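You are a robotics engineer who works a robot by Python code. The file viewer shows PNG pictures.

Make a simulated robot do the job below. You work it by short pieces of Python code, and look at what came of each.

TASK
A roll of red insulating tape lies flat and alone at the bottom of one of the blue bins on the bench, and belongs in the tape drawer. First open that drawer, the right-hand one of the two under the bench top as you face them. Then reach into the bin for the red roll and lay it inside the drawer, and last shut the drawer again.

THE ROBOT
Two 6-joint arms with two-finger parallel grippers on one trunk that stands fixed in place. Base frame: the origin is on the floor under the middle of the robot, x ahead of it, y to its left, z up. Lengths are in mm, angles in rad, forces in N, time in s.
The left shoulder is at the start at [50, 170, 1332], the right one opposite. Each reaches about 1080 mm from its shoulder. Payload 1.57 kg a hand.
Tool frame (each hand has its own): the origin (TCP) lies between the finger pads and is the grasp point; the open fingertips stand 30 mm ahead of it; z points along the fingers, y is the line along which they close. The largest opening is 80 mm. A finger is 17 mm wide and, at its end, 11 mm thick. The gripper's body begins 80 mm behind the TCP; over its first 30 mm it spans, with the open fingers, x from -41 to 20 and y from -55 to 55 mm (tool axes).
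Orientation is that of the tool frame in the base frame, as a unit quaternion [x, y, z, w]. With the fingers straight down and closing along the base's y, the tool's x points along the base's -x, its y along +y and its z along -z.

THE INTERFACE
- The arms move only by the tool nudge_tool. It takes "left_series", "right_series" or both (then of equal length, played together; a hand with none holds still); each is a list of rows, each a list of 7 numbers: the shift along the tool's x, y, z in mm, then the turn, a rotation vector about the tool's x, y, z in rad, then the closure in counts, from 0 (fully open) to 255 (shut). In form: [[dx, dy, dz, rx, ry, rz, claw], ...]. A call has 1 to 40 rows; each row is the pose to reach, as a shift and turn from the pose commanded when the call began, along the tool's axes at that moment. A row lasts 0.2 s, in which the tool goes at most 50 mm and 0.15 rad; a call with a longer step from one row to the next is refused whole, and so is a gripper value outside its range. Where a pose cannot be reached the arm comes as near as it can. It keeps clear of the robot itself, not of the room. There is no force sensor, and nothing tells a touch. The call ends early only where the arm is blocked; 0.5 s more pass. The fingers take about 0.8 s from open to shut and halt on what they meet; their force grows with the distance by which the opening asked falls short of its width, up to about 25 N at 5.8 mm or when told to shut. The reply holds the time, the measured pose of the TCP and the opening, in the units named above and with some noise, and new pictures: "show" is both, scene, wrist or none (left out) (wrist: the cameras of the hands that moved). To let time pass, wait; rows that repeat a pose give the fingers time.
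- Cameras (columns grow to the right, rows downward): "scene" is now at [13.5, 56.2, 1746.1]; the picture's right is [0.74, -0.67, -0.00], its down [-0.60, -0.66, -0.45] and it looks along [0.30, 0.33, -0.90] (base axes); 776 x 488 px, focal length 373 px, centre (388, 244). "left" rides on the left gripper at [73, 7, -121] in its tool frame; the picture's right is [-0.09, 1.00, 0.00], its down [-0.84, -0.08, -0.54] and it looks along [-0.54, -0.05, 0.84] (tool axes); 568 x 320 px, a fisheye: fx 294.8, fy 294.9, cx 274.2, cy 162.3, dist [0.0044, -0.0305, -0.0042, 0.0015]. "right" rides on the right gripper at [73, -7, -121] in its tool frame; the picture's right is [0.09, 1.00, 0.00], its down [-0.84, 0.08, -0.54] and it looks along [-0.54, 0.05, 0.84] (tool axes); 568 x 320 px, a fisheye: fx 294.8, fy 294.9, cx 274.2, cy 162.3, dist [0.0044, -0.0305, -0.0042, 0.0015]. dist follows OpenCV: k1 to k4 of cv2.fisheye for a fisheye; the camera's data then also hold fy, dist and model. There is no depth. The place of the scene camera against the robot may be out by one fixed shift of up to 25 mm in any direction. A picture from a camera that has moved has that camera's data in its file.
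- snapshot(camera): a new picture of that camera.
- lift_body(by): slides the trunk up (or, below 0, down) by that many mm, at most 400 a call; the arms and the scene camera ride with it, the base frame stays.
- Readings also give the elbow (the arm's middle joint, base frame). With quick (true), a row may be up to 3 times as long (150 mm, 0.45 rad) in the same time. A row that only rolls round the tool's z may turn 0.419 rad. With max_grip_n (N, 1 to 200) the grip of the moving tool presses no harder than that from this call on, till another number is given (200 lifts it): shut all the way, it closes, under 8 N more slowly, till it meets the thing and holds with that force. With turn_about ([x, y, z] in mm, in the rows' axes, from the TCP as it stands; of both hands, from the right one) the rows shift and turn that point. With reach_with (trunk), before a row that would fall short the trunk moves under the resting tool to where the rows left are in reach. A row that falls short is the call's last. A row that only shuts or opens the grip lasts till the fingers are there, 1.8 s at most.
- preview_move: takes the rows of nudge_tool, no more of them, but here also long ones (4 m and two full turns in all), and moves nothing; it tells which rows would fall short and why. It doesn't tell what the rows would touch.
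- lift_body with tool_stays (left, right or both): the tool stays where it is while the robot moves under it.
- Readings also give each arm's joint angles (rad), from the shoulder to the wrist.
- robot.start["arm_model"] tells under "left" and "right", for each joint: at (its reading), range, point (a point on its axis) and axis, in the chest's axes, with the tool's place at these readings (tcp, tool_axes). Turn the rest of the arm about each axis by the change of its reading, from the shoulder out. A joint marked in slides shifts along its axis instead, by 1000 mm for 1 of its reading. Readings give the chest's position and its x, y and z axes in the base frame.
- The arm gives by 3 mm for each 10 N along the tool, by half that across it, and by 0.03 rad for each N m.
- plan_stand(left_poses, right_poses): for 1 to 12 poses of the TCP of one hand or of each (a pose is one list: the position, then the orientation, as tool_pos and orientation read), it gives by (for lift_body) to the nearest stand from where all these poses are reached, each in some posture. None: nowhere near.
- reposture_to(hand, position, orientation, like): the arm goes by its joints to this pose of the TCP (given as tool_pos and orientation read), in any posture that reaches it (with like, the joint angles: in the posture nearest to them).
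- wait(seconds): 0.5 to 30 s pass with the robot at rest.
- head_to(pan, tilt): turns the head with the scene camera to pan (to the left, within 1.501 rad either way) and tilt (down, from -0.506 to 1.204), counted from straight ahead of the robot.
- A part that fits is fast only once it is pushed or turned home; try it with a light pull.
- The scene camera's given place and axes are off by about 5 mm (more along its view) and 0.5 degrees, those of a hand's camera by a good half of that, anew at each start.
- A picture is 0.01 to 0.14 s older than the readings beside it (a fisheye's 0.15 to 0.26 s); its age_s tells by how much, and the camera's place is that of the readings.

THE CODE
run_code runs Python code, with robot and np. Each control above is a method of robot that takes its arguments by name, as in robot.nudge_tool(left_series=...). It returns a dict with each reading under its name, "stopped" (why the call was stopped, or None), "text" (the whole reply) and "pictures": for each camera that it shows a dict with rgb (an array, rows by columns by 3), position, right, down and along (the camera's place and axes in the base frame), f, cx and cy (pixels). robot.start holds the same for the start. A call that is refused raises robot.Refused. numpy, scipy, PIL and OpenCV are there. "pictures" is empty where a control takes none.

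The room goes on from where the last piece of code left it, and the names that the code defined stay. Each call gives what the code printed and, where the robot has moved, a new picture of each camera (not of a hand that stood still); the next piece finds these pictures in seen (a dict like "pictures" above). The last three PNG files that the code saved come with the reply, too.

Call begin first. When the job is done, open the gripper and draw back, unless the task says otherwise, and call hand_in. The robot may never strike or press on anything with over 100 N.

Request:
begin()

```text
The code runs in /workdir/runs/start0.
time_s: 0.0
left_tool_pos: [794.3, 170.2, 1108.8]
left_orientation: [0.0, 1.0, 0.0, 0.0]
left_opening: 79.9
left_joint angles: [0.0, 0.0, 0.136, 0.206, 0.0, -1.569, 0.0]
left_elbow: [691.4, 169.8, 1331.8]
right_tool_pos: [677.2, 28.2, 1111.2]
right_orientation: [0.0, 1.0, 0.0, 0.0]
right_opening: 80.3
right_joint angles: [-0.305, 0.0, 0.141, 0.115, 0.0, -1.569, 0.305]
right_elbow: [580.8, -1.7, 1332.3]
trunk travel left (down, up): [-837.0, 133.0]
chest position: [3.6, 0.6, 1330.6]
chest axes: [[1.0, 0.0, -0.0016], [0.0, 1.0, -0.0003], [0.0016, 0.0003, 1.0]]
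head pan, tilt: [0.833, 1.108]
at 0 s; pictures: scene, right, left
```

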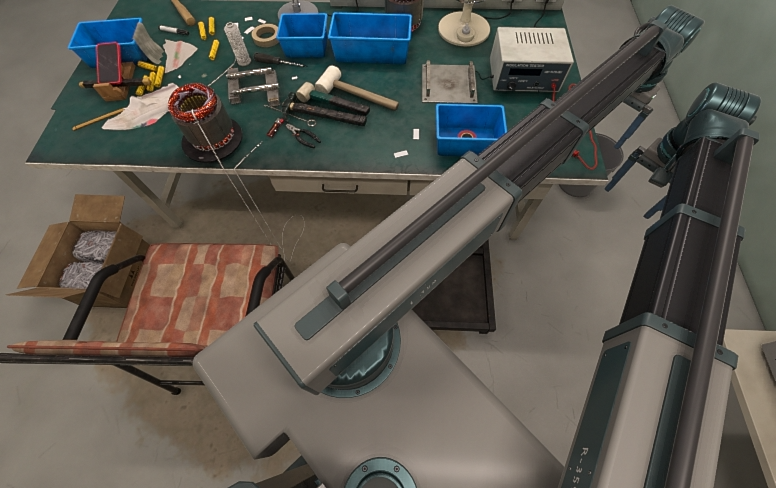

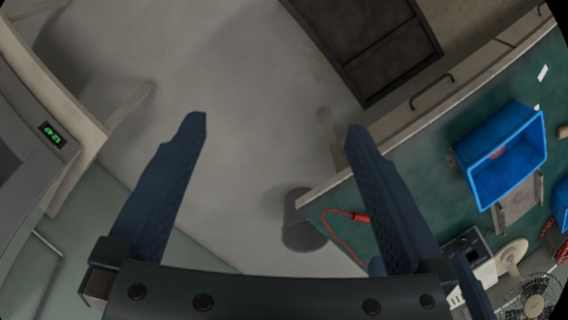

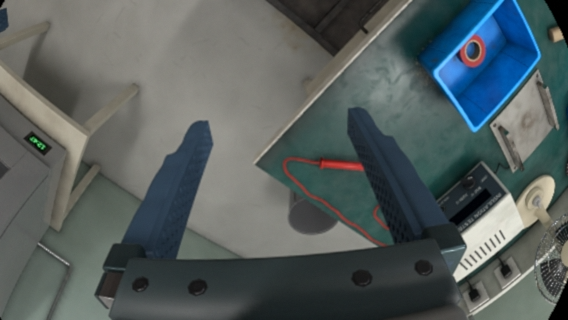

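```python
import json, cv2
from PIL import Image
s=robot.start
for k,v in s.items():
    if k!='pictures': print(k, v)
for c,p in s['pictures'].items():
    print(c,{k:v for k,v in p.items() if k!='rgb'})
def save(img,name,scale=2,crop=None):
    a=img
    if crop: a=a[crop[1]:crop[3],crop[0]:crop[2]]
    Image.fromarray(a).resize((int(a.shape[1]*scale),int(a.shape[0]*scale)),Image.LANCZOS).save(name)
save(s['pictures']['scene']['rgb'],'s0.png',2)
save(s['pictures']['right']['rgb'],'r0.png',2.5)
save(s['pictures']['left']['rgb'],'l0.png',2.5)
```

```text
stopped None
text time_s: 0.0
left_tool_pos: [794.3, 170.2, 1108.8]
left_orientation: [0.0, 1.0, 0.0, 0.0]
left_opening: 79.9
left_joint angles: [0.0, 0.0, 0.136, 0.206, 0.0, -1.569, 0.0]
left_elbow: [691.4, 169.8, 1331.8]
right_tool_pos: [677.2, 28.2, 1111.2]
right_orientation: [0.0, 1.0, 0.0, 0.0]
right_opening: 80.3
right_joint angles: [-0.305, 0.0, 0.141, 0.115, 0.0, -1.569, 0.305]
right_elbow: [580.8, -1.7, 1332.3]
trunk travel left (down, up): [-837.0, 133.0]
chest position: [3.6, 0.6, 1330.6]
chest axes: [[1.0, 0.0, -0.0016], [0.0, 1.0, -0.0003], [0.0016, 0.0003, 1.0]]
head pan, tilt: [0.833, 1.108]
time_s 0.0
left_tool_pos [794.3, 170.2, 1108.8]
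left_orientation [0.0, 1.0, 0.0, 0.0]
left_opening 79.9
left_joint angles [0.0, 0.0, 0.136, 0.206, 0.0, -1.569, 0.0]
left_elbow [691.4, 169.8, 1331.8]
right_tool_pos [677.2, 28.2, 1111.2]
right_orientation [0.0, 1.0, 0.0, 0.0]
right_opening 80.3
right_joint angles [-0.305, 0.0, 0.141, 0.115, 0.0, -1.569, 0.305]
right_elbow [580.8, -1.7, 1332.3]
trunk travel left (down, up) [-837.0, 133.0]
chest position [3.6, 0.6, 1330.6]
chest axes [[1.0, 0.0, -0.0016], [0.0, 1.0, -0.0003], [0.0016, 0.0003, 1.0]]
head pan, tilt [0.833, 1.108]
arm_model {'left': {'at': [0.0, 0.0, 0.13579, 0.20577, -0.00017, -1.56923, 0.0], 'range': [[-1.8675, 1.8675], [0.0, 0.0], [0.0, 0.24435], [0.0, 0.24435], [-2.86234, 2.86234], [-2.00713, 2.00713], [-3.00197, 3.00197]], 'point': [[48.0, 169.6, -109.1], [47.9, 169.6, 0.9], [463.6, 169.6, 1.5], [689.4, 169.6, 1.9], [689.4, 169.6, 1.9], [789.4, 169.6, 2.0], [789.6, 169.6, -63.0]], 'axis': [[-0.0016, -0.0003, 1.0], [0.0, 0.0, 0.0], [1.0, 0.0, 0.0016], [1.0, 0.0, 0.0016], [-1.0, 0.0, -0.0016], [0.0, -1.0, -0.0005], [-0.0031, -0.0005, 1.0]], 'slides': [False, False, True, True, False, False, False], 'tcp': [790.1, 169.7, -218.0], 'tool_axes': [[-1.0, 0.0001, -0.0031], [0.0001, 1.0, 0.0005], [0.0031, 0.0005, -1.0]]}, 'right': {'at': [-0.30578, 0.00017, 0.14067, 0.11484, 0.00035, -1.56975, 0.30543], 'range': [[-1.8675, 1.8675], [0.0, 0.0], [0.0, 0.24435], [0.0, 0.24435], [-2.86234, 2.86234], [-2.00713, 2.00713], [-3.00197, 3.00197]], 'point': [[48.0, -170.4, -109.3], [47.9, -170.4, 0.7], [449.0, -43.8, 1.4], [577.6, -3.2, 1.7], [577.6, -3.2, 1.7], [673.0, 26.9, 1.8], [673.1, 27.0, -63.2]], 'axis': [[0.0016, 0.0003, -1.0], [0.0, 0.0, 0.0], [0.9536, 0.3011, 0.0016], [0.9536, 0.3011, 0.0016], [0.9536, 0.3011, 0.0016], [0.3011, -0.9536, -0.0001], [0.0025, 0.0009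, -1.0]], 'slides': [False, False, True, True, False, False, False], 'tcp': [673.5, 27.1, -218.2], 'tool_axes': [[-1.0, -0.0003, -0.0025], [-0.0003, 1.0, 0.0009], [0.0025, 0.0009, -1.0]]}}
scene {'position': array([  13.5,   56.2, 1746.1]), 'right': array([ 0.7397, -0.6729, -0.001 ]), 'down': array([-0.6028, -0.662 , -0.4454]), 'along': array([ 0.2991,  0.3301, -0.8953]), 'f': 373.3, 'cx': 388.0, 'cy': 244.0, 'age_s': 0.033}
right {'position': array([ 603.9,   22. , 1230.5]), 'right': array([-9.220e-02,  9.957e-01,  7.000e-04]), 'down': array([0.8367, 0.0771, 0.5422]), 'along': array([ 0.5399,  0.0506, -0.8403]), 'f': 294.8, 'cx': 274.2, 'cy': 162.3, 'fy': 294.9, 'dist': array([ 0.0044, -0.0305, -0.0042,  0.0015]), 'model': 'fisheye', 'age_s': 0.199}
left {'position': array([ 721.3,  177.5, 1232.7]), 'right': array([9.150e-02, 9.958e-01, 1.000e-04]), 'down': array([ 0.8373, -0.0769,  0.5414]), 'along': array([ 0.5391, -0.0494, -0.8407]), 'f': 294.8, 'cx': 274.2, 'cy': 162.3, 'fy': 294.9, 'dist': array([ 0.0044, -0.0305, -0.0042,  0.0015]), 'model': 'fisheye', 'age_s': 0.181}
at 0 s; pictures: s0.png, r0.png, l0.png
```

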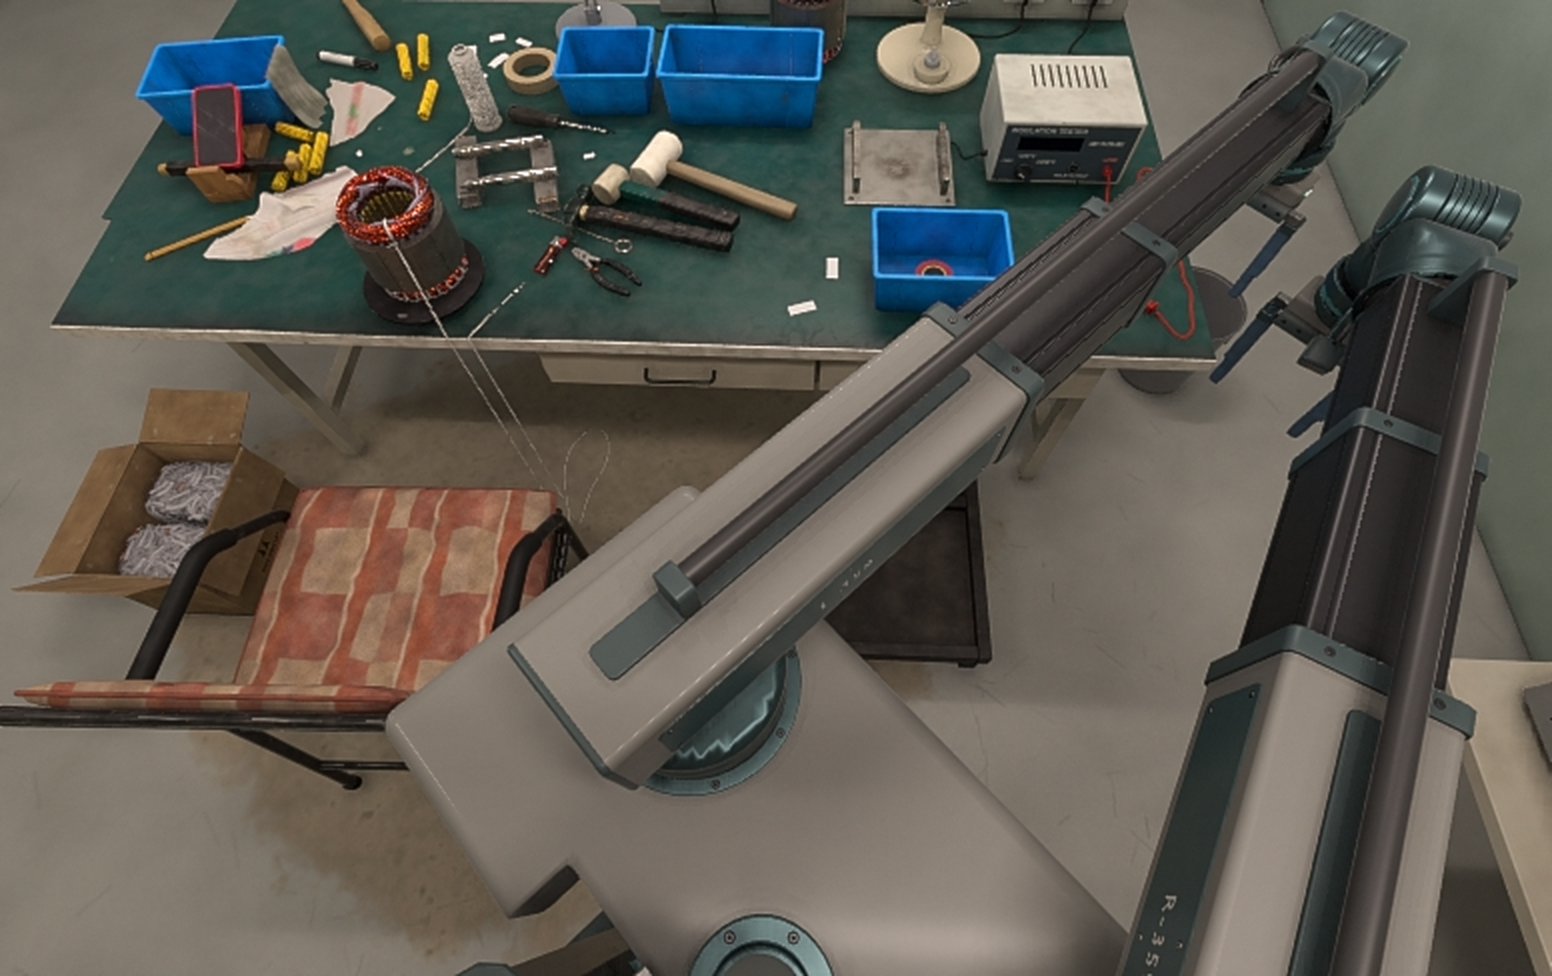

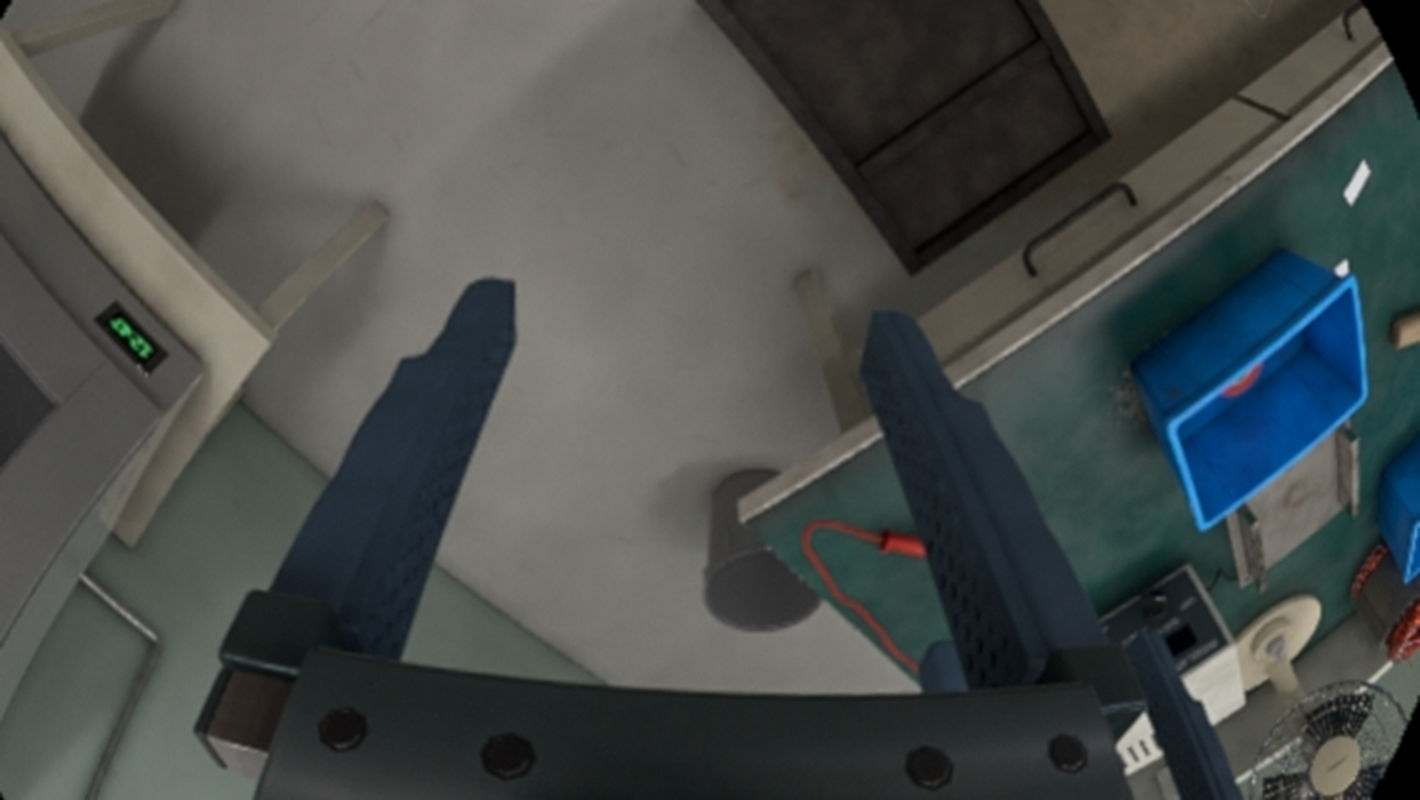

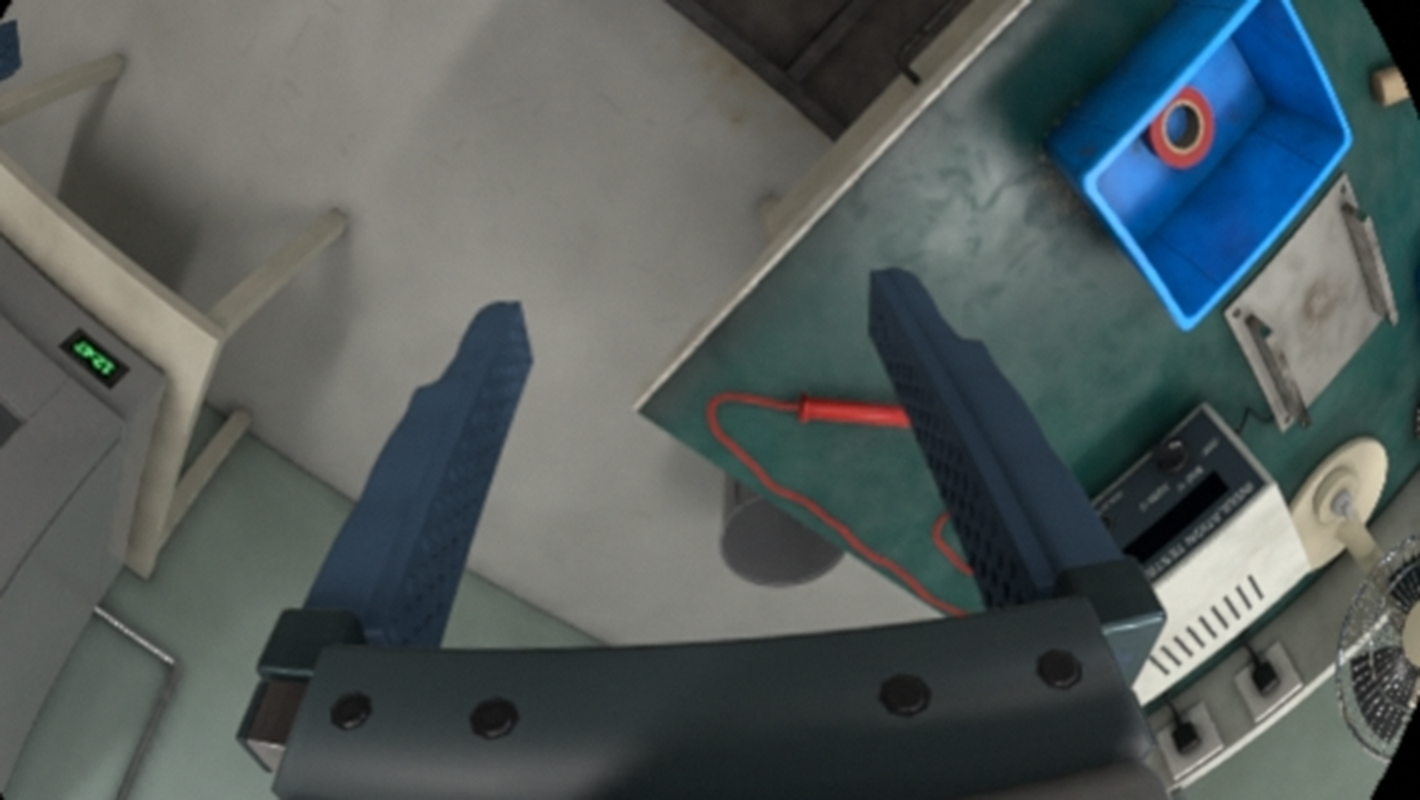

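```python
from scipy.spatial.transform import Rotation as Rot
np.set_printoptions(precision=1,suppress=True,linewidth=150)
def ray(p,u,v):
    if p.get('model')=='fisheye':
        K=np.array([[p['f'],0,p['cx']],[0,p['fy'],p['cy']],[0,0,1.]])
        x=(u-p['cx'])/p['f']; y=(v-p['cy'])/p['fy']; td=np.hypot(x,y); k=p['dist']; t=td
        for i in range(20):
            f=t*(1+k[0]*t**2+k[1]*t**4+k[2]*t**6+k[3]*t**8)-td
            d=1+3*k[0]*t**2+5*k[1]*t**4+7*k[2]*t**6+9*k[3]*t**8
            t-=f/d
        c=np.array([np.sin(t)*x/max(td,1e-9),np.sin(t)*y/max(td,1e-9),np.cos(t)])
    else:
        c=np.array([(u-p['cx'])/p['f'],(v-p['cy'])/p['f'],1.]); c/=np.linalg.norm(c)
    d=c[0]*np.array(p['right'])+c[1]*np.array(p['down'])+c[2]*np.array(p['along'])
    return np.array(p['position'],float),d/np.linalg.norm(d)
def proj(p,X):
    d=np.array(X,float)-p['position']; c=np.array([d@p['right'],d@p['down'],d@p['along']])
    if p.get('model')=='fisheye':
        r=np.hypot(c[0],c[1]); t=np.arctan2(r,c[2]); k=p['dist']
        td=t*(1+k[0]*t**2+k[1]*t**4+k[2]*t**6+k[3]*t**8)
        return np.array([p['cx']+p['f']*td*c[0]/max(r,1e-9),p['cy']+p['fy']*td*c[1]/max(r,1e-9)])
    return np.array([p['cx']+p['f']*c[0]/c[2],p['cy']+p['f']*c[1]/c[2]])
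def tri(*obs):
    A=np.zeros((3,3));b=np.zeros(3);R=[]
    for p,u,v in obs:
        o,d=ray(p,u,v);M=np.eye(3)-np.outer(d,d);A+=M;b+=M@o;R.append((o,M))
    X=np.linalg.solve(A,b)
    return X,np.array([np.linalg.norm(M@(X-o)) for o,M in R])
def onz(p,u,v,z):
    o,d=ray(p,u,v);return o+d*(z-o[2])/d[2]
P0=s['pictures'];S,Rr,L=P0['scene'],P0['right'],P0['left']
print('corner',tri((S,1216/2,360/2),(Rr,740/2.5,508/2.5),(L,636/2.5,408/2.5)))
print('bin far right',tri((S,1008/2,210/2),(Rr,1203/2.5,529/2.5),(L,1186/2.5,329/2.5)))
print('bin far left',tri((S,873/2,209/2),(Rr,1366/2.5,398/2.5),(L,1351/2.5,140/2.5)))
print('bin near right',tri((Rr,1168/2.5,421/2.5),(L,1083/2.5,183/2.5)))
print('bin near left',tri((S,874/2,280/2),(Rr,1356/2.5,277/2.5)))
print('tape',tri((S,934/2,272/2),(L,1182/2.5,127/2.5)))
print('handle right base',tri((Rr,1033/2.5,273/2.5),(L,917/2.5,80/2.5)))
print('handle right corner',tri((Rr,1026/2.5,252/2.5),(L,902/2.5,62/2.5)))
print('paper',tri((S,802/2,308/2),(Rr,1357/2.5,183/2.5)))
print('drawer gap',tri((S,816/2,389/2),(Rr,1236/2.5,97/2.5)))
```

```text
corner (array([1027.5,  110.8,  746.6]), array([6.4, 9.4, 3.4]))
bin far right (array([935.5, 505.5, 850.7]), array([1.9, 1.6, 2.1]))
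bin far left (array([783.3, 663.4, 845.3]), array([2.4, 3.3, 1.9]))
bin near right (array([834.4, 404.7, 843.8]), array([2.2, 2.2]))
bin near left (array([675.4, 555.8, 849.1]), array([5.2, 5.2]))
tape (array([811.5, 534.9, 772. ]), array([3.1, 3.1]))
handle right base (array([802.6, 352.9, 658.9]), array([1.6, 1.6]))
handle right corner (array([788. , 344.1, 649.7]), array([2.8, 2.8]))
paper (array([606.6, 644.2, 755.5]), array([2., 2.]))
drawer gap (array([581.8, 574.7, 612.9]), array([1.2, 1.2]))
at 0 s; pictures: none, as the robot has not moved
```

```python
r1=robot.head_to(pan=0.0,tilt=1.1); A1=r1['pictures']['scene']; save(A1['rgb'],'a.png',1.6)
r2=robot.head_to(pan=-0.9,tilt=1.1); A2=r2['pictures']['scene']; save(A2['rgb'],'b.png',1.6)
r3=robot.head_to(pan=1.45,tilt=1.15); A3=r3['pictures']['scene']; save(A3['rgb'],'c.png',1.6)
r=robot.head_to(pan=0.6,tilt=1.0)
print(r['text'])
```

```text
time_s: 7.3
left_tool_pos: [794.3, 170.0, 1108.8]
left_orientation: [0.0, 1.0, 0.0, -0.001]
left_opening: 79.9
left_joint angles: [0.0, 0.0, 0.136, 0.206, 0.0, -1.571, 0.0]
left_elbow: [691.4, 169.8, 1331.8]
right_tool_pos: [677.2, 28.1, 1111.2]
right_orientation: [0.0, 1.0, 0.0, -0.001]
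right_opening: 80.3
right_joint angles: [-0.305, 0.0, 0.141, 0.115, 0.0, -1.571, 0.305]
right_elbow: [580.8, -1.7, 1332.3]
trunk travel left (down, up): [-837.0, 133.0]
chest position: [3.5, 0.6, 1330.6]
chest axes: [[1.0, 0.0, -0.0016], [0.0, 1.0, -0.0003], [0.0016, 0.0003, 1.0]]
head pan, tilt: [0.602, 1.0]
at 7 s; pictures: scene, a.png, b.png, c.png
```

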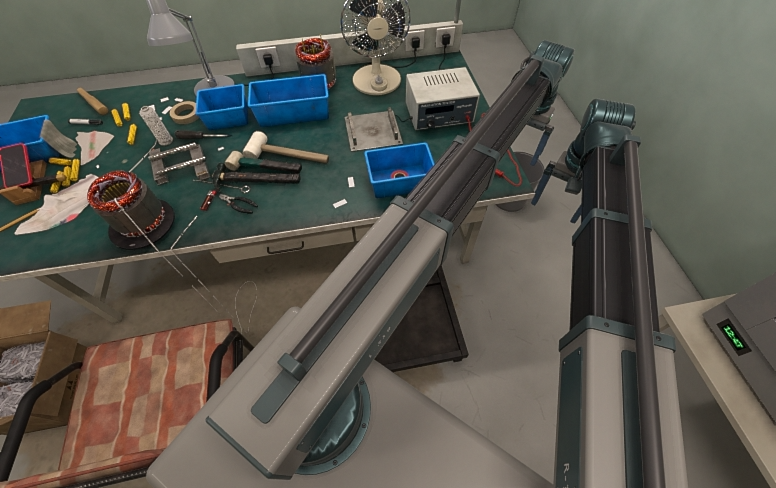

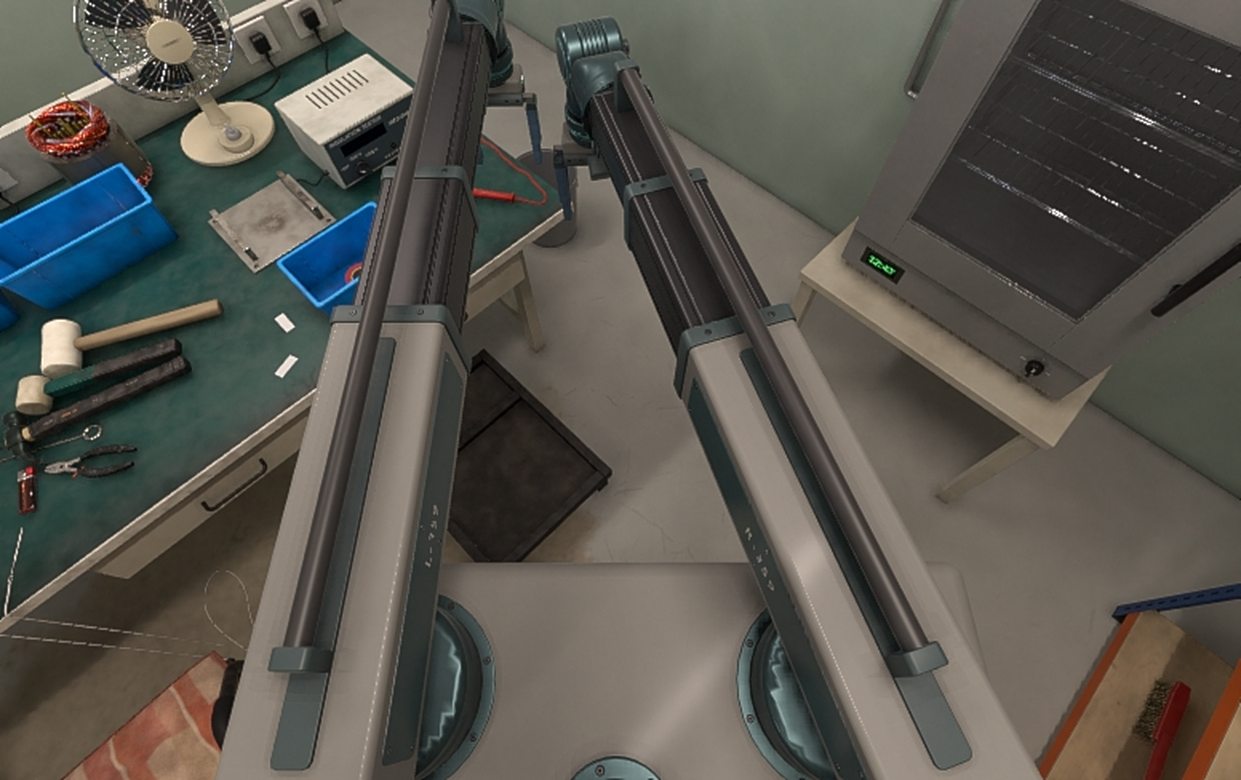

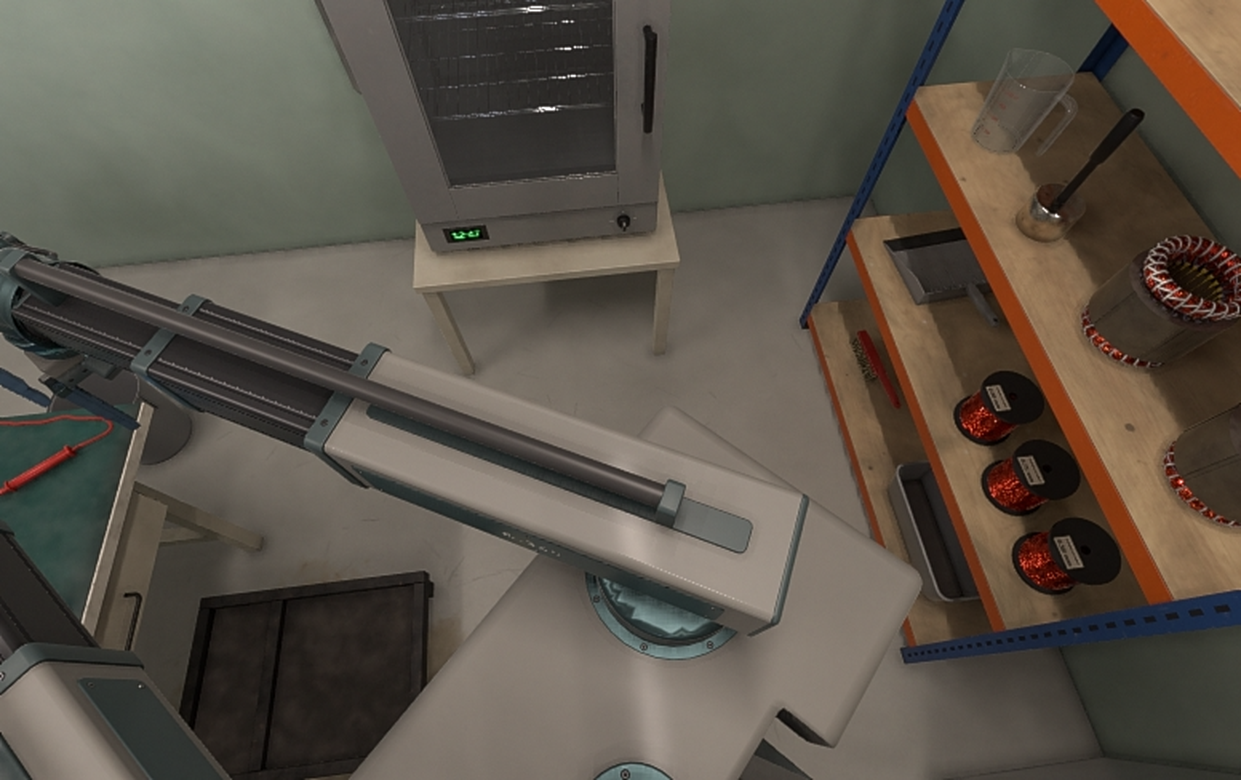

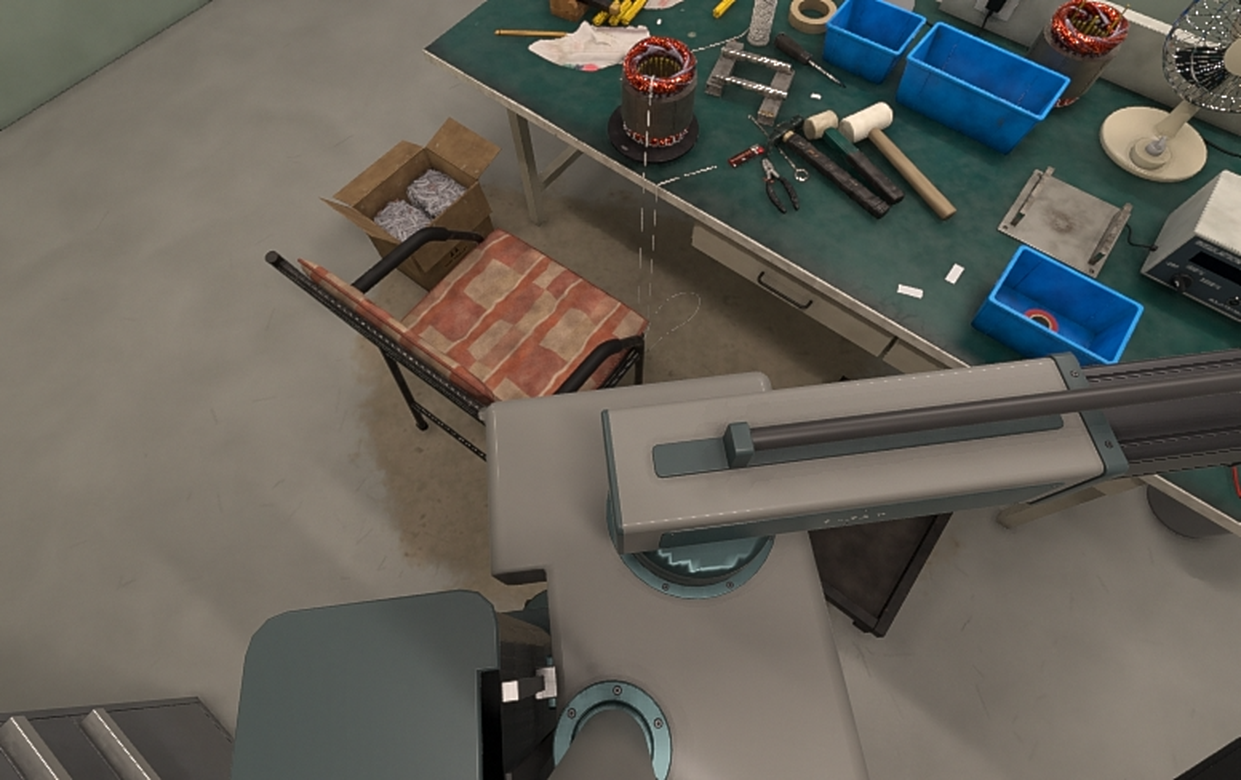

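```python
A4=r['pictures']['scene']
k=1.6
print('oven table corner',tri((A1,801/k,272/k),(Rr,270/2.5,340/2.5),(L,220/2.5,340/2.5)))
print('oven table corner 2',tri((A1,1053/k,448/k),(A2,678/k,262/k)))
print('oven disp',tri((A1,882/k,264/k),(Rr,131/2.5,337/2.5),(L,96/2.5,358/2.5)))
for z in (1180,1200,1220):
    print('chest',z,onz(A3,487/k,407/k,z),onz(A3,765/k,374/k,z),onz(A2,668/k,407/k,z),onz(A2,920/k,580/k,z))
print('tray',tri((A1,484/k,350/k),(Rr,912/2.5,272/2.5),(L,837/2.5,140/2.5)))
print('tray near', onz(A1,611/k,472/k,60))
for z in (450,650,900):
    print('chair',z,onz(A3,643/k,340/k,z),onz(A3,600/k,350/k,z),onz(A3,565/k,390/k,z),onz(A3,485/k,412/k,z),onz(A3,270/k,258/k,z))
print('hdl',tri((A2,138/k,594/k),(Rr,1026/2.5,252/2.5),(L,902/2.5,62/2.5)))
```

```text
oven table corner (array([1046.3, -482.8,  466.1]), array([1.1, 2.8, 3.5]))
oven table corner 2 (array([ 463.8, -844.1,  651.6]), array([5.4, 5.4]))
oven disp (array([1004. , -658. ,  551.3]), array([1. , 2.9, 2.8]))
chest 1180 [-137.2  319.5 1180. ] [ 152.5  321.9 1180. ] [ 137.7 -301.6 1180. ] [-147.6 -303.5 1180. ]
chest 1200 [-133.3  310.7 1200. ] [ 146.  313. 1200.] [ 133.2 -293.  1200. ] [-142.  -294.9 1200. ]
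chest 1220 [-129.5  301.8 1220. ] [ 139.6  304.1 1220. ] [ 128.7 -284.5 1220. ] [-136.5 -286.3 1220. ]
tray (array([952.8, 386.7, 239.9]), array([20.6, 20.2, 22.3]))
tray near [625.2  29.3  60. ]
chair 450 [109.2 774.2 450. ] [  1.1 759.3 450. ] [-92.7 662.7 450. ] [-282.8  629.1  450. ] [-833.4 1136.7  450. ]
chair 650 [ 87.9 665.4 650. ] [ -3.5 652.9 650. ] [-82.8 571.2 650. ] [-243.5  542.8  650. ] [-708.9  971.9  650. ]
chair 900 [ 61.2 529.6 900. ] [ -9.3 519.9 900. ] [-70.4 456.9 900. ] [-194.4  435.   900. ] [-553.4  765.9  900. ]
hdl (array([791.7, 353.2, 625. ]), array([3.4, 5.7, 4. ]))
at 7 s; pictures: none, as the robot has not moved
```

```python
state={'r':r}
def cur(h):
    r=state['r']; return np.array(r[h+'_tool_pos'],float),Rot.from_quat(r[h+'_orientation'])
def Rdown(yaw):  # yaw=0: tool x = -base x
    return Rot.from_euler('z',yaw)*Rot.from_quat([0,1,0,0])
grip={'left':0,'right':0}
def rows_to(h,pos,R=None,claw=None,step=35,rstep=0.11,n=None,frm=None):
    p0,R0=frm if frm is not None else cur(h)
    if R is None:R=R0
    if claw is None: claw=grip[h]
    d=R0.inv().apply(np.array(pos,float)-p0); rv=(R0.inv()*R).as_rotvec()
    if n is None: n=int(max(1,np.ceil(np.linalg.norm(d)/step),np.ceil(np.linalg.norm(rv)/rstep)))
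    return [list(map(float,np.r_[d*i/n,rv*i/n]))+[claw] for i in range(1,n+1)]
def show(r):
    state['r']=r
    print('t',r['time_s'],'stopped',r['stopped'])
    for h in ('left','right'):
        print(h,r[h+'_tool_pos'],r[h+'_orientation'],r[h+'_opening'],r[h+'_joint angles'])
    print('chest',r['chest position'])
print(robot.preview_move(right_series=rows_to('right',[460,-290,1111],Rdown(-0.28)))['text'])
print(robot.preview_move(left_series=rows_to('left',[794,170,900],step=20))['text'])
print(robot.preview_move(left_series=rows_to('left',[794,170,1250],step=20))['text'])
```

```text
every row is in reach
left hand would fall short: row 1, 2, 3, 4, 5, 6, 7, 8, 9, 10, 11 (row 1: the arm can't take that pose from this posture; short by 19.0 mm and 0.0 rad; no clear posture reaches the last pose from here; with reach_with the robot looks for a place from which the rows are in reach)
left hand would fall short: row 1, 2, 3, 4, 5, 6, 7, 8 (row 1: the arm can't take that pose from this posture; short by 18.0 mm and 0.0 rad; no clear posture reaches the last pose from here; with reach_with the robot looks for a place from which the rows are in reach)
at 7 s; pictures: scene
```

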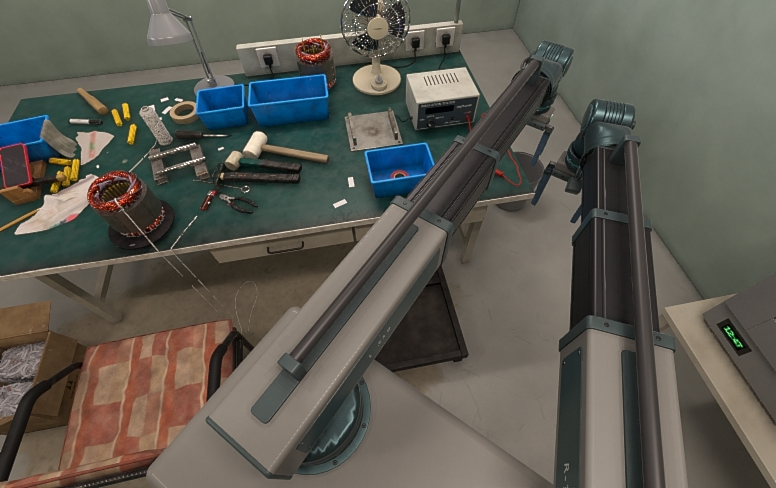

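```python
from scipy.spatial.transform import Slerp
LW=220.0
def wrist(h):
    p,R=cur(h); return p-R.apply([0,0,LW])
def rows_w(h,wxy,R=None,claw=None,step=30,rstep=0.1,n=None):
    p0,R0=cur(h); w0=p0-R0.apply([0,0,LW])
    if R is None:R=R0
    if claw is None: claw=grip[h]
    w1=np.array([wxy[0],wxy[1],w0[2]]); rv=(R0.inv()*R).as_rotvec(); a=np.linalg.norm(rv)
    if n is None: n=int(max(1,np.ceil((np.linalg.norm(w1-w0)+a*LW*0.8)/step),np.ceil(a/rstep)))
    rows=[]
    for i in range(1,n+1):
        Ri=R0*Rot.from_rotvec(rv*i/n); pi=w0+(w1-w0)*i/n+Ri.apply([0,0,LW])
        rows.append(list(map(float,np.r_[R0.inv().apply(pi-p0),rv*i/n]))+[claw])
    return rows
def go(h,rows,show_='none',check=True,**kw):
    if check:
        t=robot.preview_move(**{h+'_series':rows})['text']
        if 'every row is in reach' not in t:
            print('PREVIEW:',t); raise RuntimeError('not in reach')
    r=robot.nudge_tool(**{h+'_series':rows},show=show_,**kw); grip[h]=rows[-1][6]; show(r); return r
r=go('right',rows_w('right',[450,-290],Rdown(-0.29)))
r=go('left',rows_w('left',[520,100],Rdown(-0.15)))
r=robot.head_to(pan=0.6,tilt=1.0); B1=r['pictures']['scene']; save(B1['rgb'],'a.png',4,(280,120,560,330))
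```

```text
t 10.8 stopped None
left [793.6, 168.8, 1111.0] [0.0, 1.0, 0.0, -0.001] 79.9 [0.0, 0.0, 0.136, 0.206, 0.0, -1.571, 0.0]
right [450.1, -290.7, 1110.5] [0.144, 0.99, 0.003, 0.001] 80.3 [0.298, 0.0, 0.014, 0.002, 0.007, -1.569, -0.009]
chest [2.1, -0.1, 1332.4]
t 14.2 stopped None
left [518.6, 101.4, 1110.6] [0.073, 0.997, 0.001, -0.002] 79.9 [-0.145, 0.0, 0.003, 0.068, -0.002, -1.571, -0.002]
right [450.0, -290.6, 1110.7] [0.146, 0.989, 0.003, 0.0] 80.3 [0.297, 0.0, 0.014, 0.002, 0.005, -1.571, -0.005]
chest [1.2, 0.6, 1331.2]
at 15 s; pictures: scene, right, left, a.png
```

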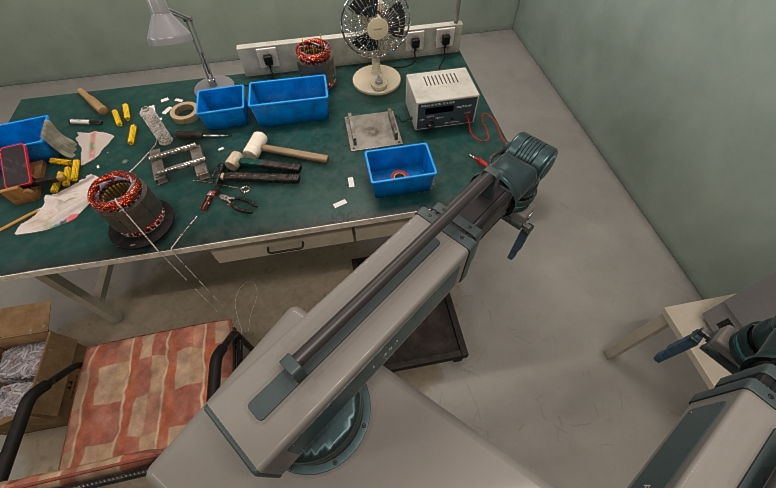

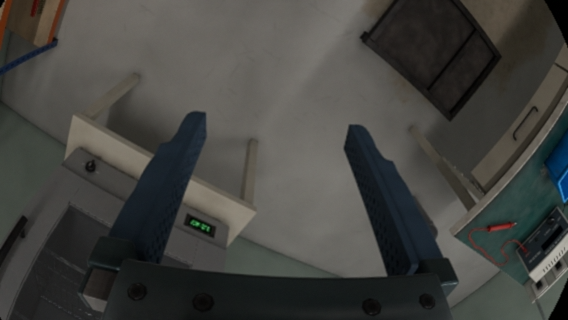

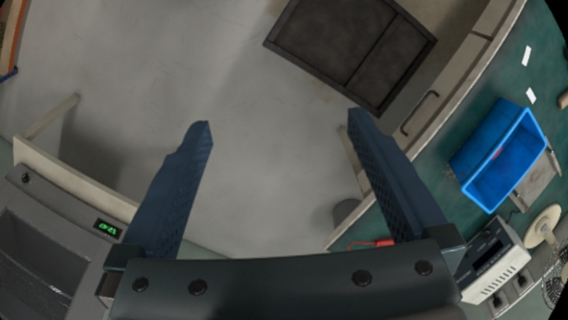

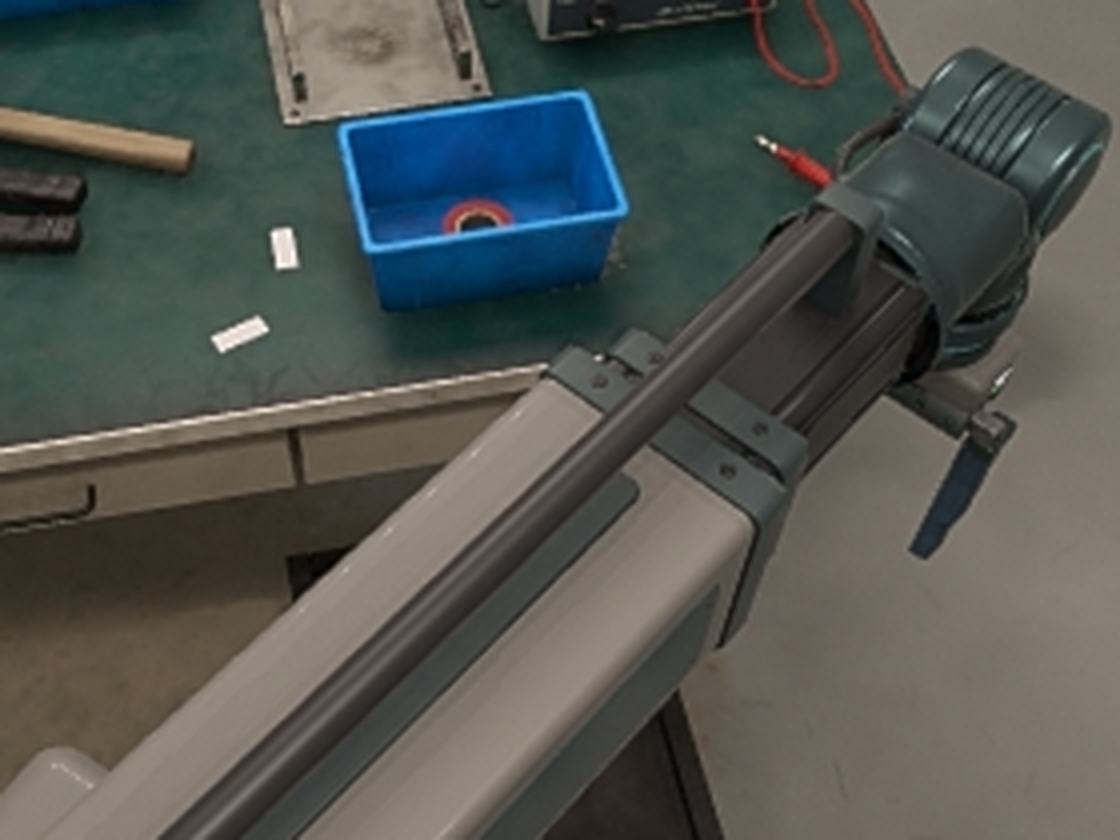

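```python
c1=onz(A3,425/1.6,50/1.6,750); c2=onz(S,1216/2,358/2,750); c3=onz(S,52/2,324/2,750); c4=onz(A1,565/1.6,211/1.6,750)
print(c1,c2,c3,c4)
d=c2-c3; print(np.degrees(np.arctan2(d[1],d[0])))
e1=onz(B1,0,274,750); e2=onz(B1,280+545/4,120+367/4,750); d=e2-e1; print(e1,e2,np.degrees(np.arctan2(d[1],d[0])))
Lb=seen['left']; Rb=seen['right']
save(Lb['rgb'],'a.png',5,(340,0,568,200)); save(Rb['rgb'],'b.png',5,(400,40,568,240))
```

```text
[-343.1 1475.7  750. ] [1036.   115.6  750. ] [-343.9 1466.9  750. ] [990.2 123.8 750. ]
-44.40123270928148
[-194.1 1326.2  750. ] [724.4 407.8 750. ] -44.99644662804337
at 15 s; pictures: a.png, b.png
```

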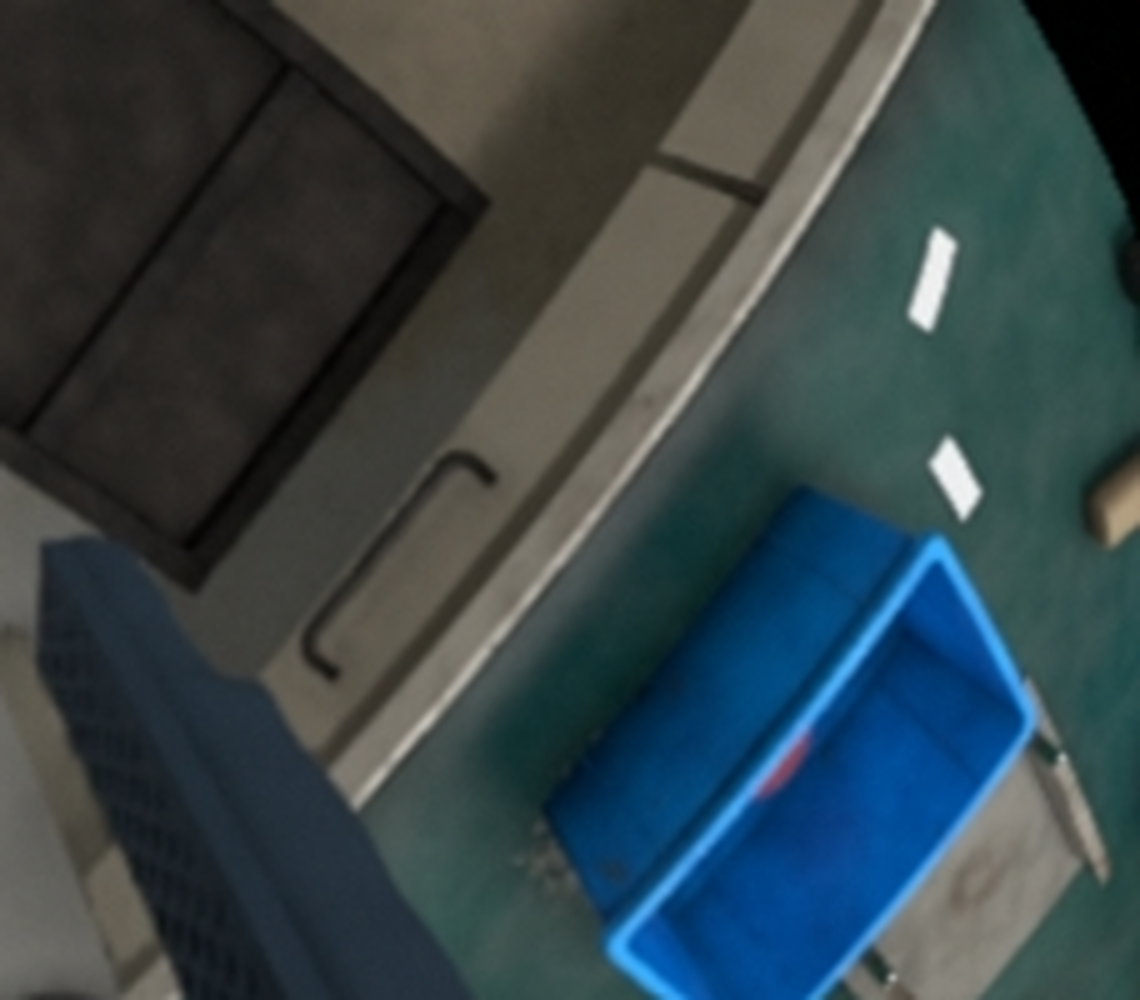

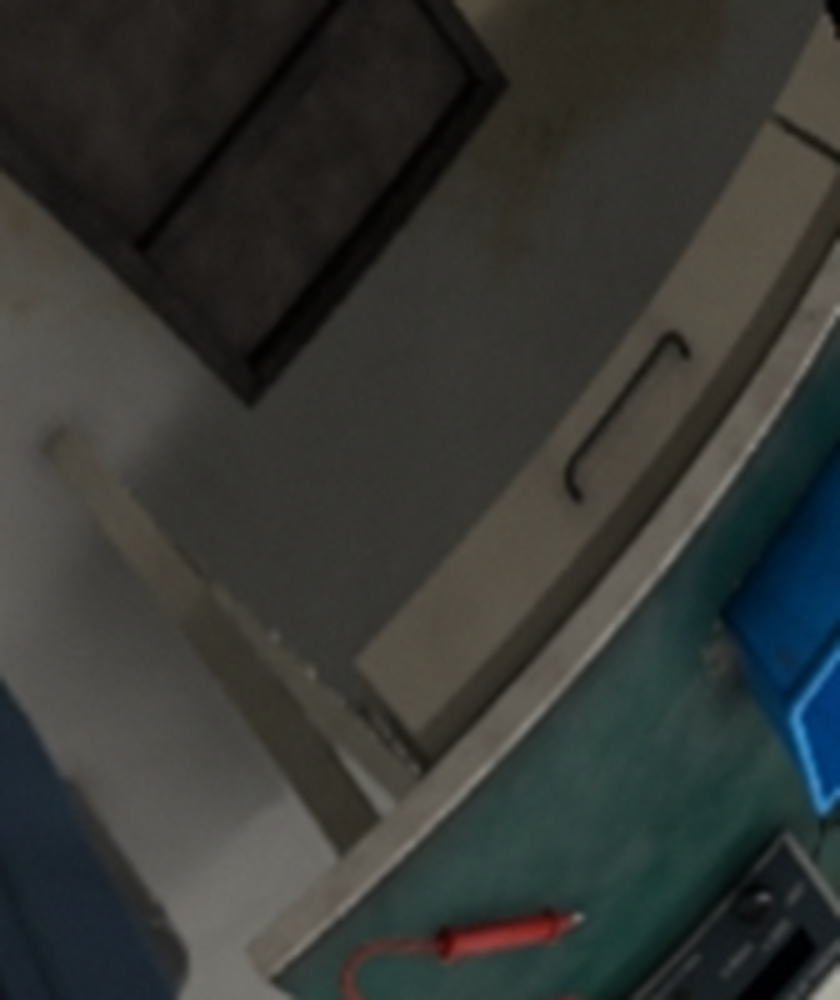

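```python
th=np.radians(45.3); N=np.array([np.cos(th),np.sin(th),0]); U=np.array([np.sin(th),-np.cos(th),0]); Z=np.array([0,0,1.])
def bf(X): X=np.array(X); return np.array([X@U,X@N,X[2]])
def fb(u,n,z): return u*U+n*N+z*Z
def T(name,*obs):
    X,e=tri(*obs); print(name,X,'bench',bf(X),'err',e); return X
lb=lambda x,y:(Lb,340+x/5-.5+.1,y/5-.4); rb=lambda x,y:(Rb,400+x/5-.4,40+y/5-.4); r0=lambda x,y:(Rr,x/2.5-.3,y/2.5-.3); l0=lambda x,y:(L,x/2.5-.3,y/2.5-.3)
T('h base R',lb(335,675),rb(578,499),r0(1033,273),l0(917,80))
T('h base L',lb(494,480),rb(688,354),r0(1135,203))
T('h corner R',lb(306,645),rb(568,472),r0(1026,252),l0(902,62))
T('h corner L',lb(458,457),rb(672,336),r0(1122,186))
T('gap bottom',lb(655,158),rb(776,118),r0(1236,97))
T('tray c1',lb(195,592),rb(252,405),r0(912,272))
T('tray c2',lb(488,202),rb(507,82),r0(1110,136))
print(bf(c2),bf(c3),bf(e1),bf(e2), bf([1027.5,110.8,746]))
print('shoulder',bf([48,170,0]))
```

```text
h base R [801.9 350.9 663.9] bench [323.2 813.5 663.9] err [3.4 1.  2.7 1.2]
h base L [716.2 436.1 666.1] bench [202.3 813.7 666.1] err [3.2 1.6 2.1]
h corner R [786.1 340.  658.9] bench [319.6 794.6 658.9] err [2.6 1.4 3.6 2.7]
h corner L [704.2 418.7 662.8] bench [206.  792.9 662.8] err [2.5 1.2 1.9]
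gap bottom [582.7 563.6 626. ] bench [ 17.8 810.5 626. ] err [2.1 1.7 0.6]
tray c1 [1020.6  438.6  126.9] bench [ 416.9 1029.6  126.9] err [9.1 3.6 5.8]
tray c2 [717.8 741.7 126.8] bench [ -11.5 1032.1  126.8] err [6.8 3.9 3.1]
[655.  810.9 750. ] [-1276.3   800.8   750. ] [-1070.8   806.2   750. ] [228.  799.4 750. ] [652.4 801.5 746. ]
shoulder [-85.5 154.6   0. ]
at 15 s; pictures: none, as the robot has not moved
```

```python
def Rface(p):
    z=np.cos(p)*N-np.sin(p)*Z; x=-U; y=np.cross(z,x); return Rot.from_matrix(np.c_[x,y,z])
PIT=np.radians(15)
w=fb(275,410,0); print(w)
r=go('left',rows_w('left',w[:2],Rface(PIT)))
print(bf(cur('left')[0]))
r=robot.lift_body(by=-350); show(r); print(bf(cur('left')[0]))
```

```text
[483.9  98.    0. ]
t 18.7 stopped None
left [633.5, 249.6, 1273.3] [0.301, 0.734, 0.562, 0.234] 79.9 [-0.162, 0.0, 0.002, 0.035, -1.253, -0.972, -0.175]
right [450.1, -290.5, 1110.6] [0.146, 0.989, 0.003, 0.0] 80.3 [0.297, 0.0, 0.014, 0.002, 0.005, -1.571, -0.005]
chest [1.3, 0.6, 1331.2]
[ 274.7  623.  1273.3]
t 23.1 stopped None
left [632.9, 248.6, 924.9] [0.3, 0.733, 0.563, 0.236] 79.9 [-0.164, 0.0, 0.002, 0.035, -1.257, -0.974, -0.171]
right [450.0, -291.0, 759.9] [0.146, 0.989, 0.003, 0.0] 80.3 [0.297, 0.0, 0.014, 0.002, 0.005, -1.571, -0.007]
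chest [1.3, -0.6, 981.9]
[275.  621.9 924.9]
at 23 s; pictures: scene, right, left
```

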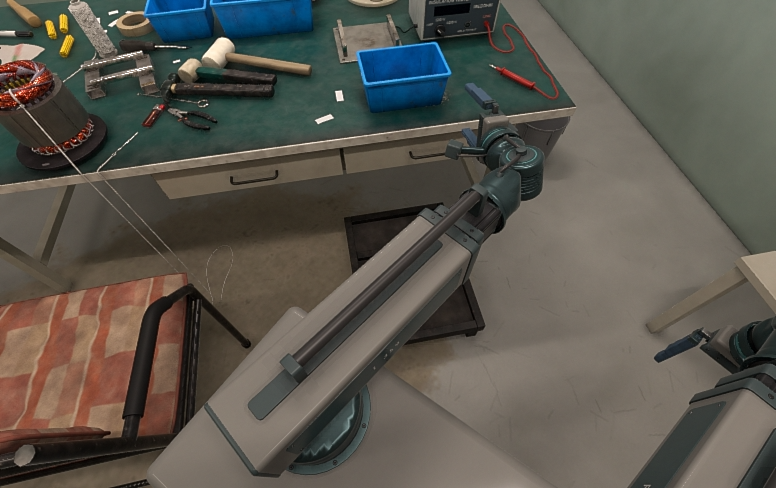

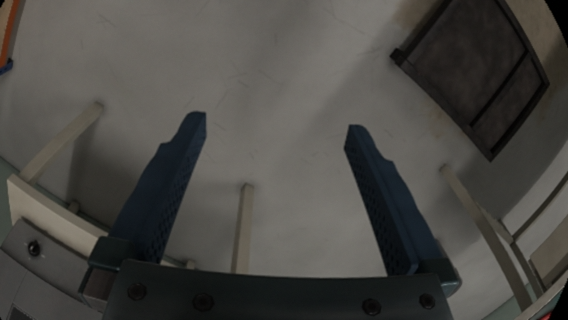

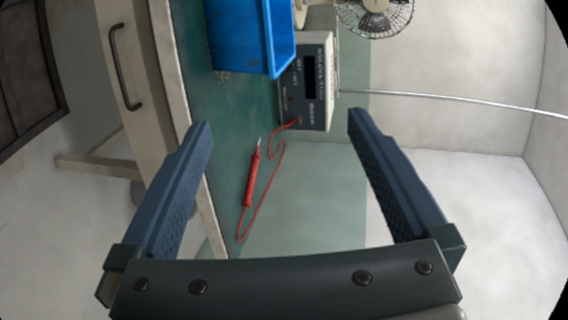

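```python
C1=seen['scene']; Lc=seen['left']
r=robot.head_to(pan=1.45,tilt=1.15); C2=r['pictures']['scene']; save(C2['rgb'],'a.png',1.6)
save(Lc['rgb'],'b.png',5,(60,0,260,160))
print(C2['position'],A3['position'])
```

```text
[ -30.2   70.4 1393.3] [ -28.7   71.3 1743.1]
at 25 s; pictures: scene, a.png, b.png
```

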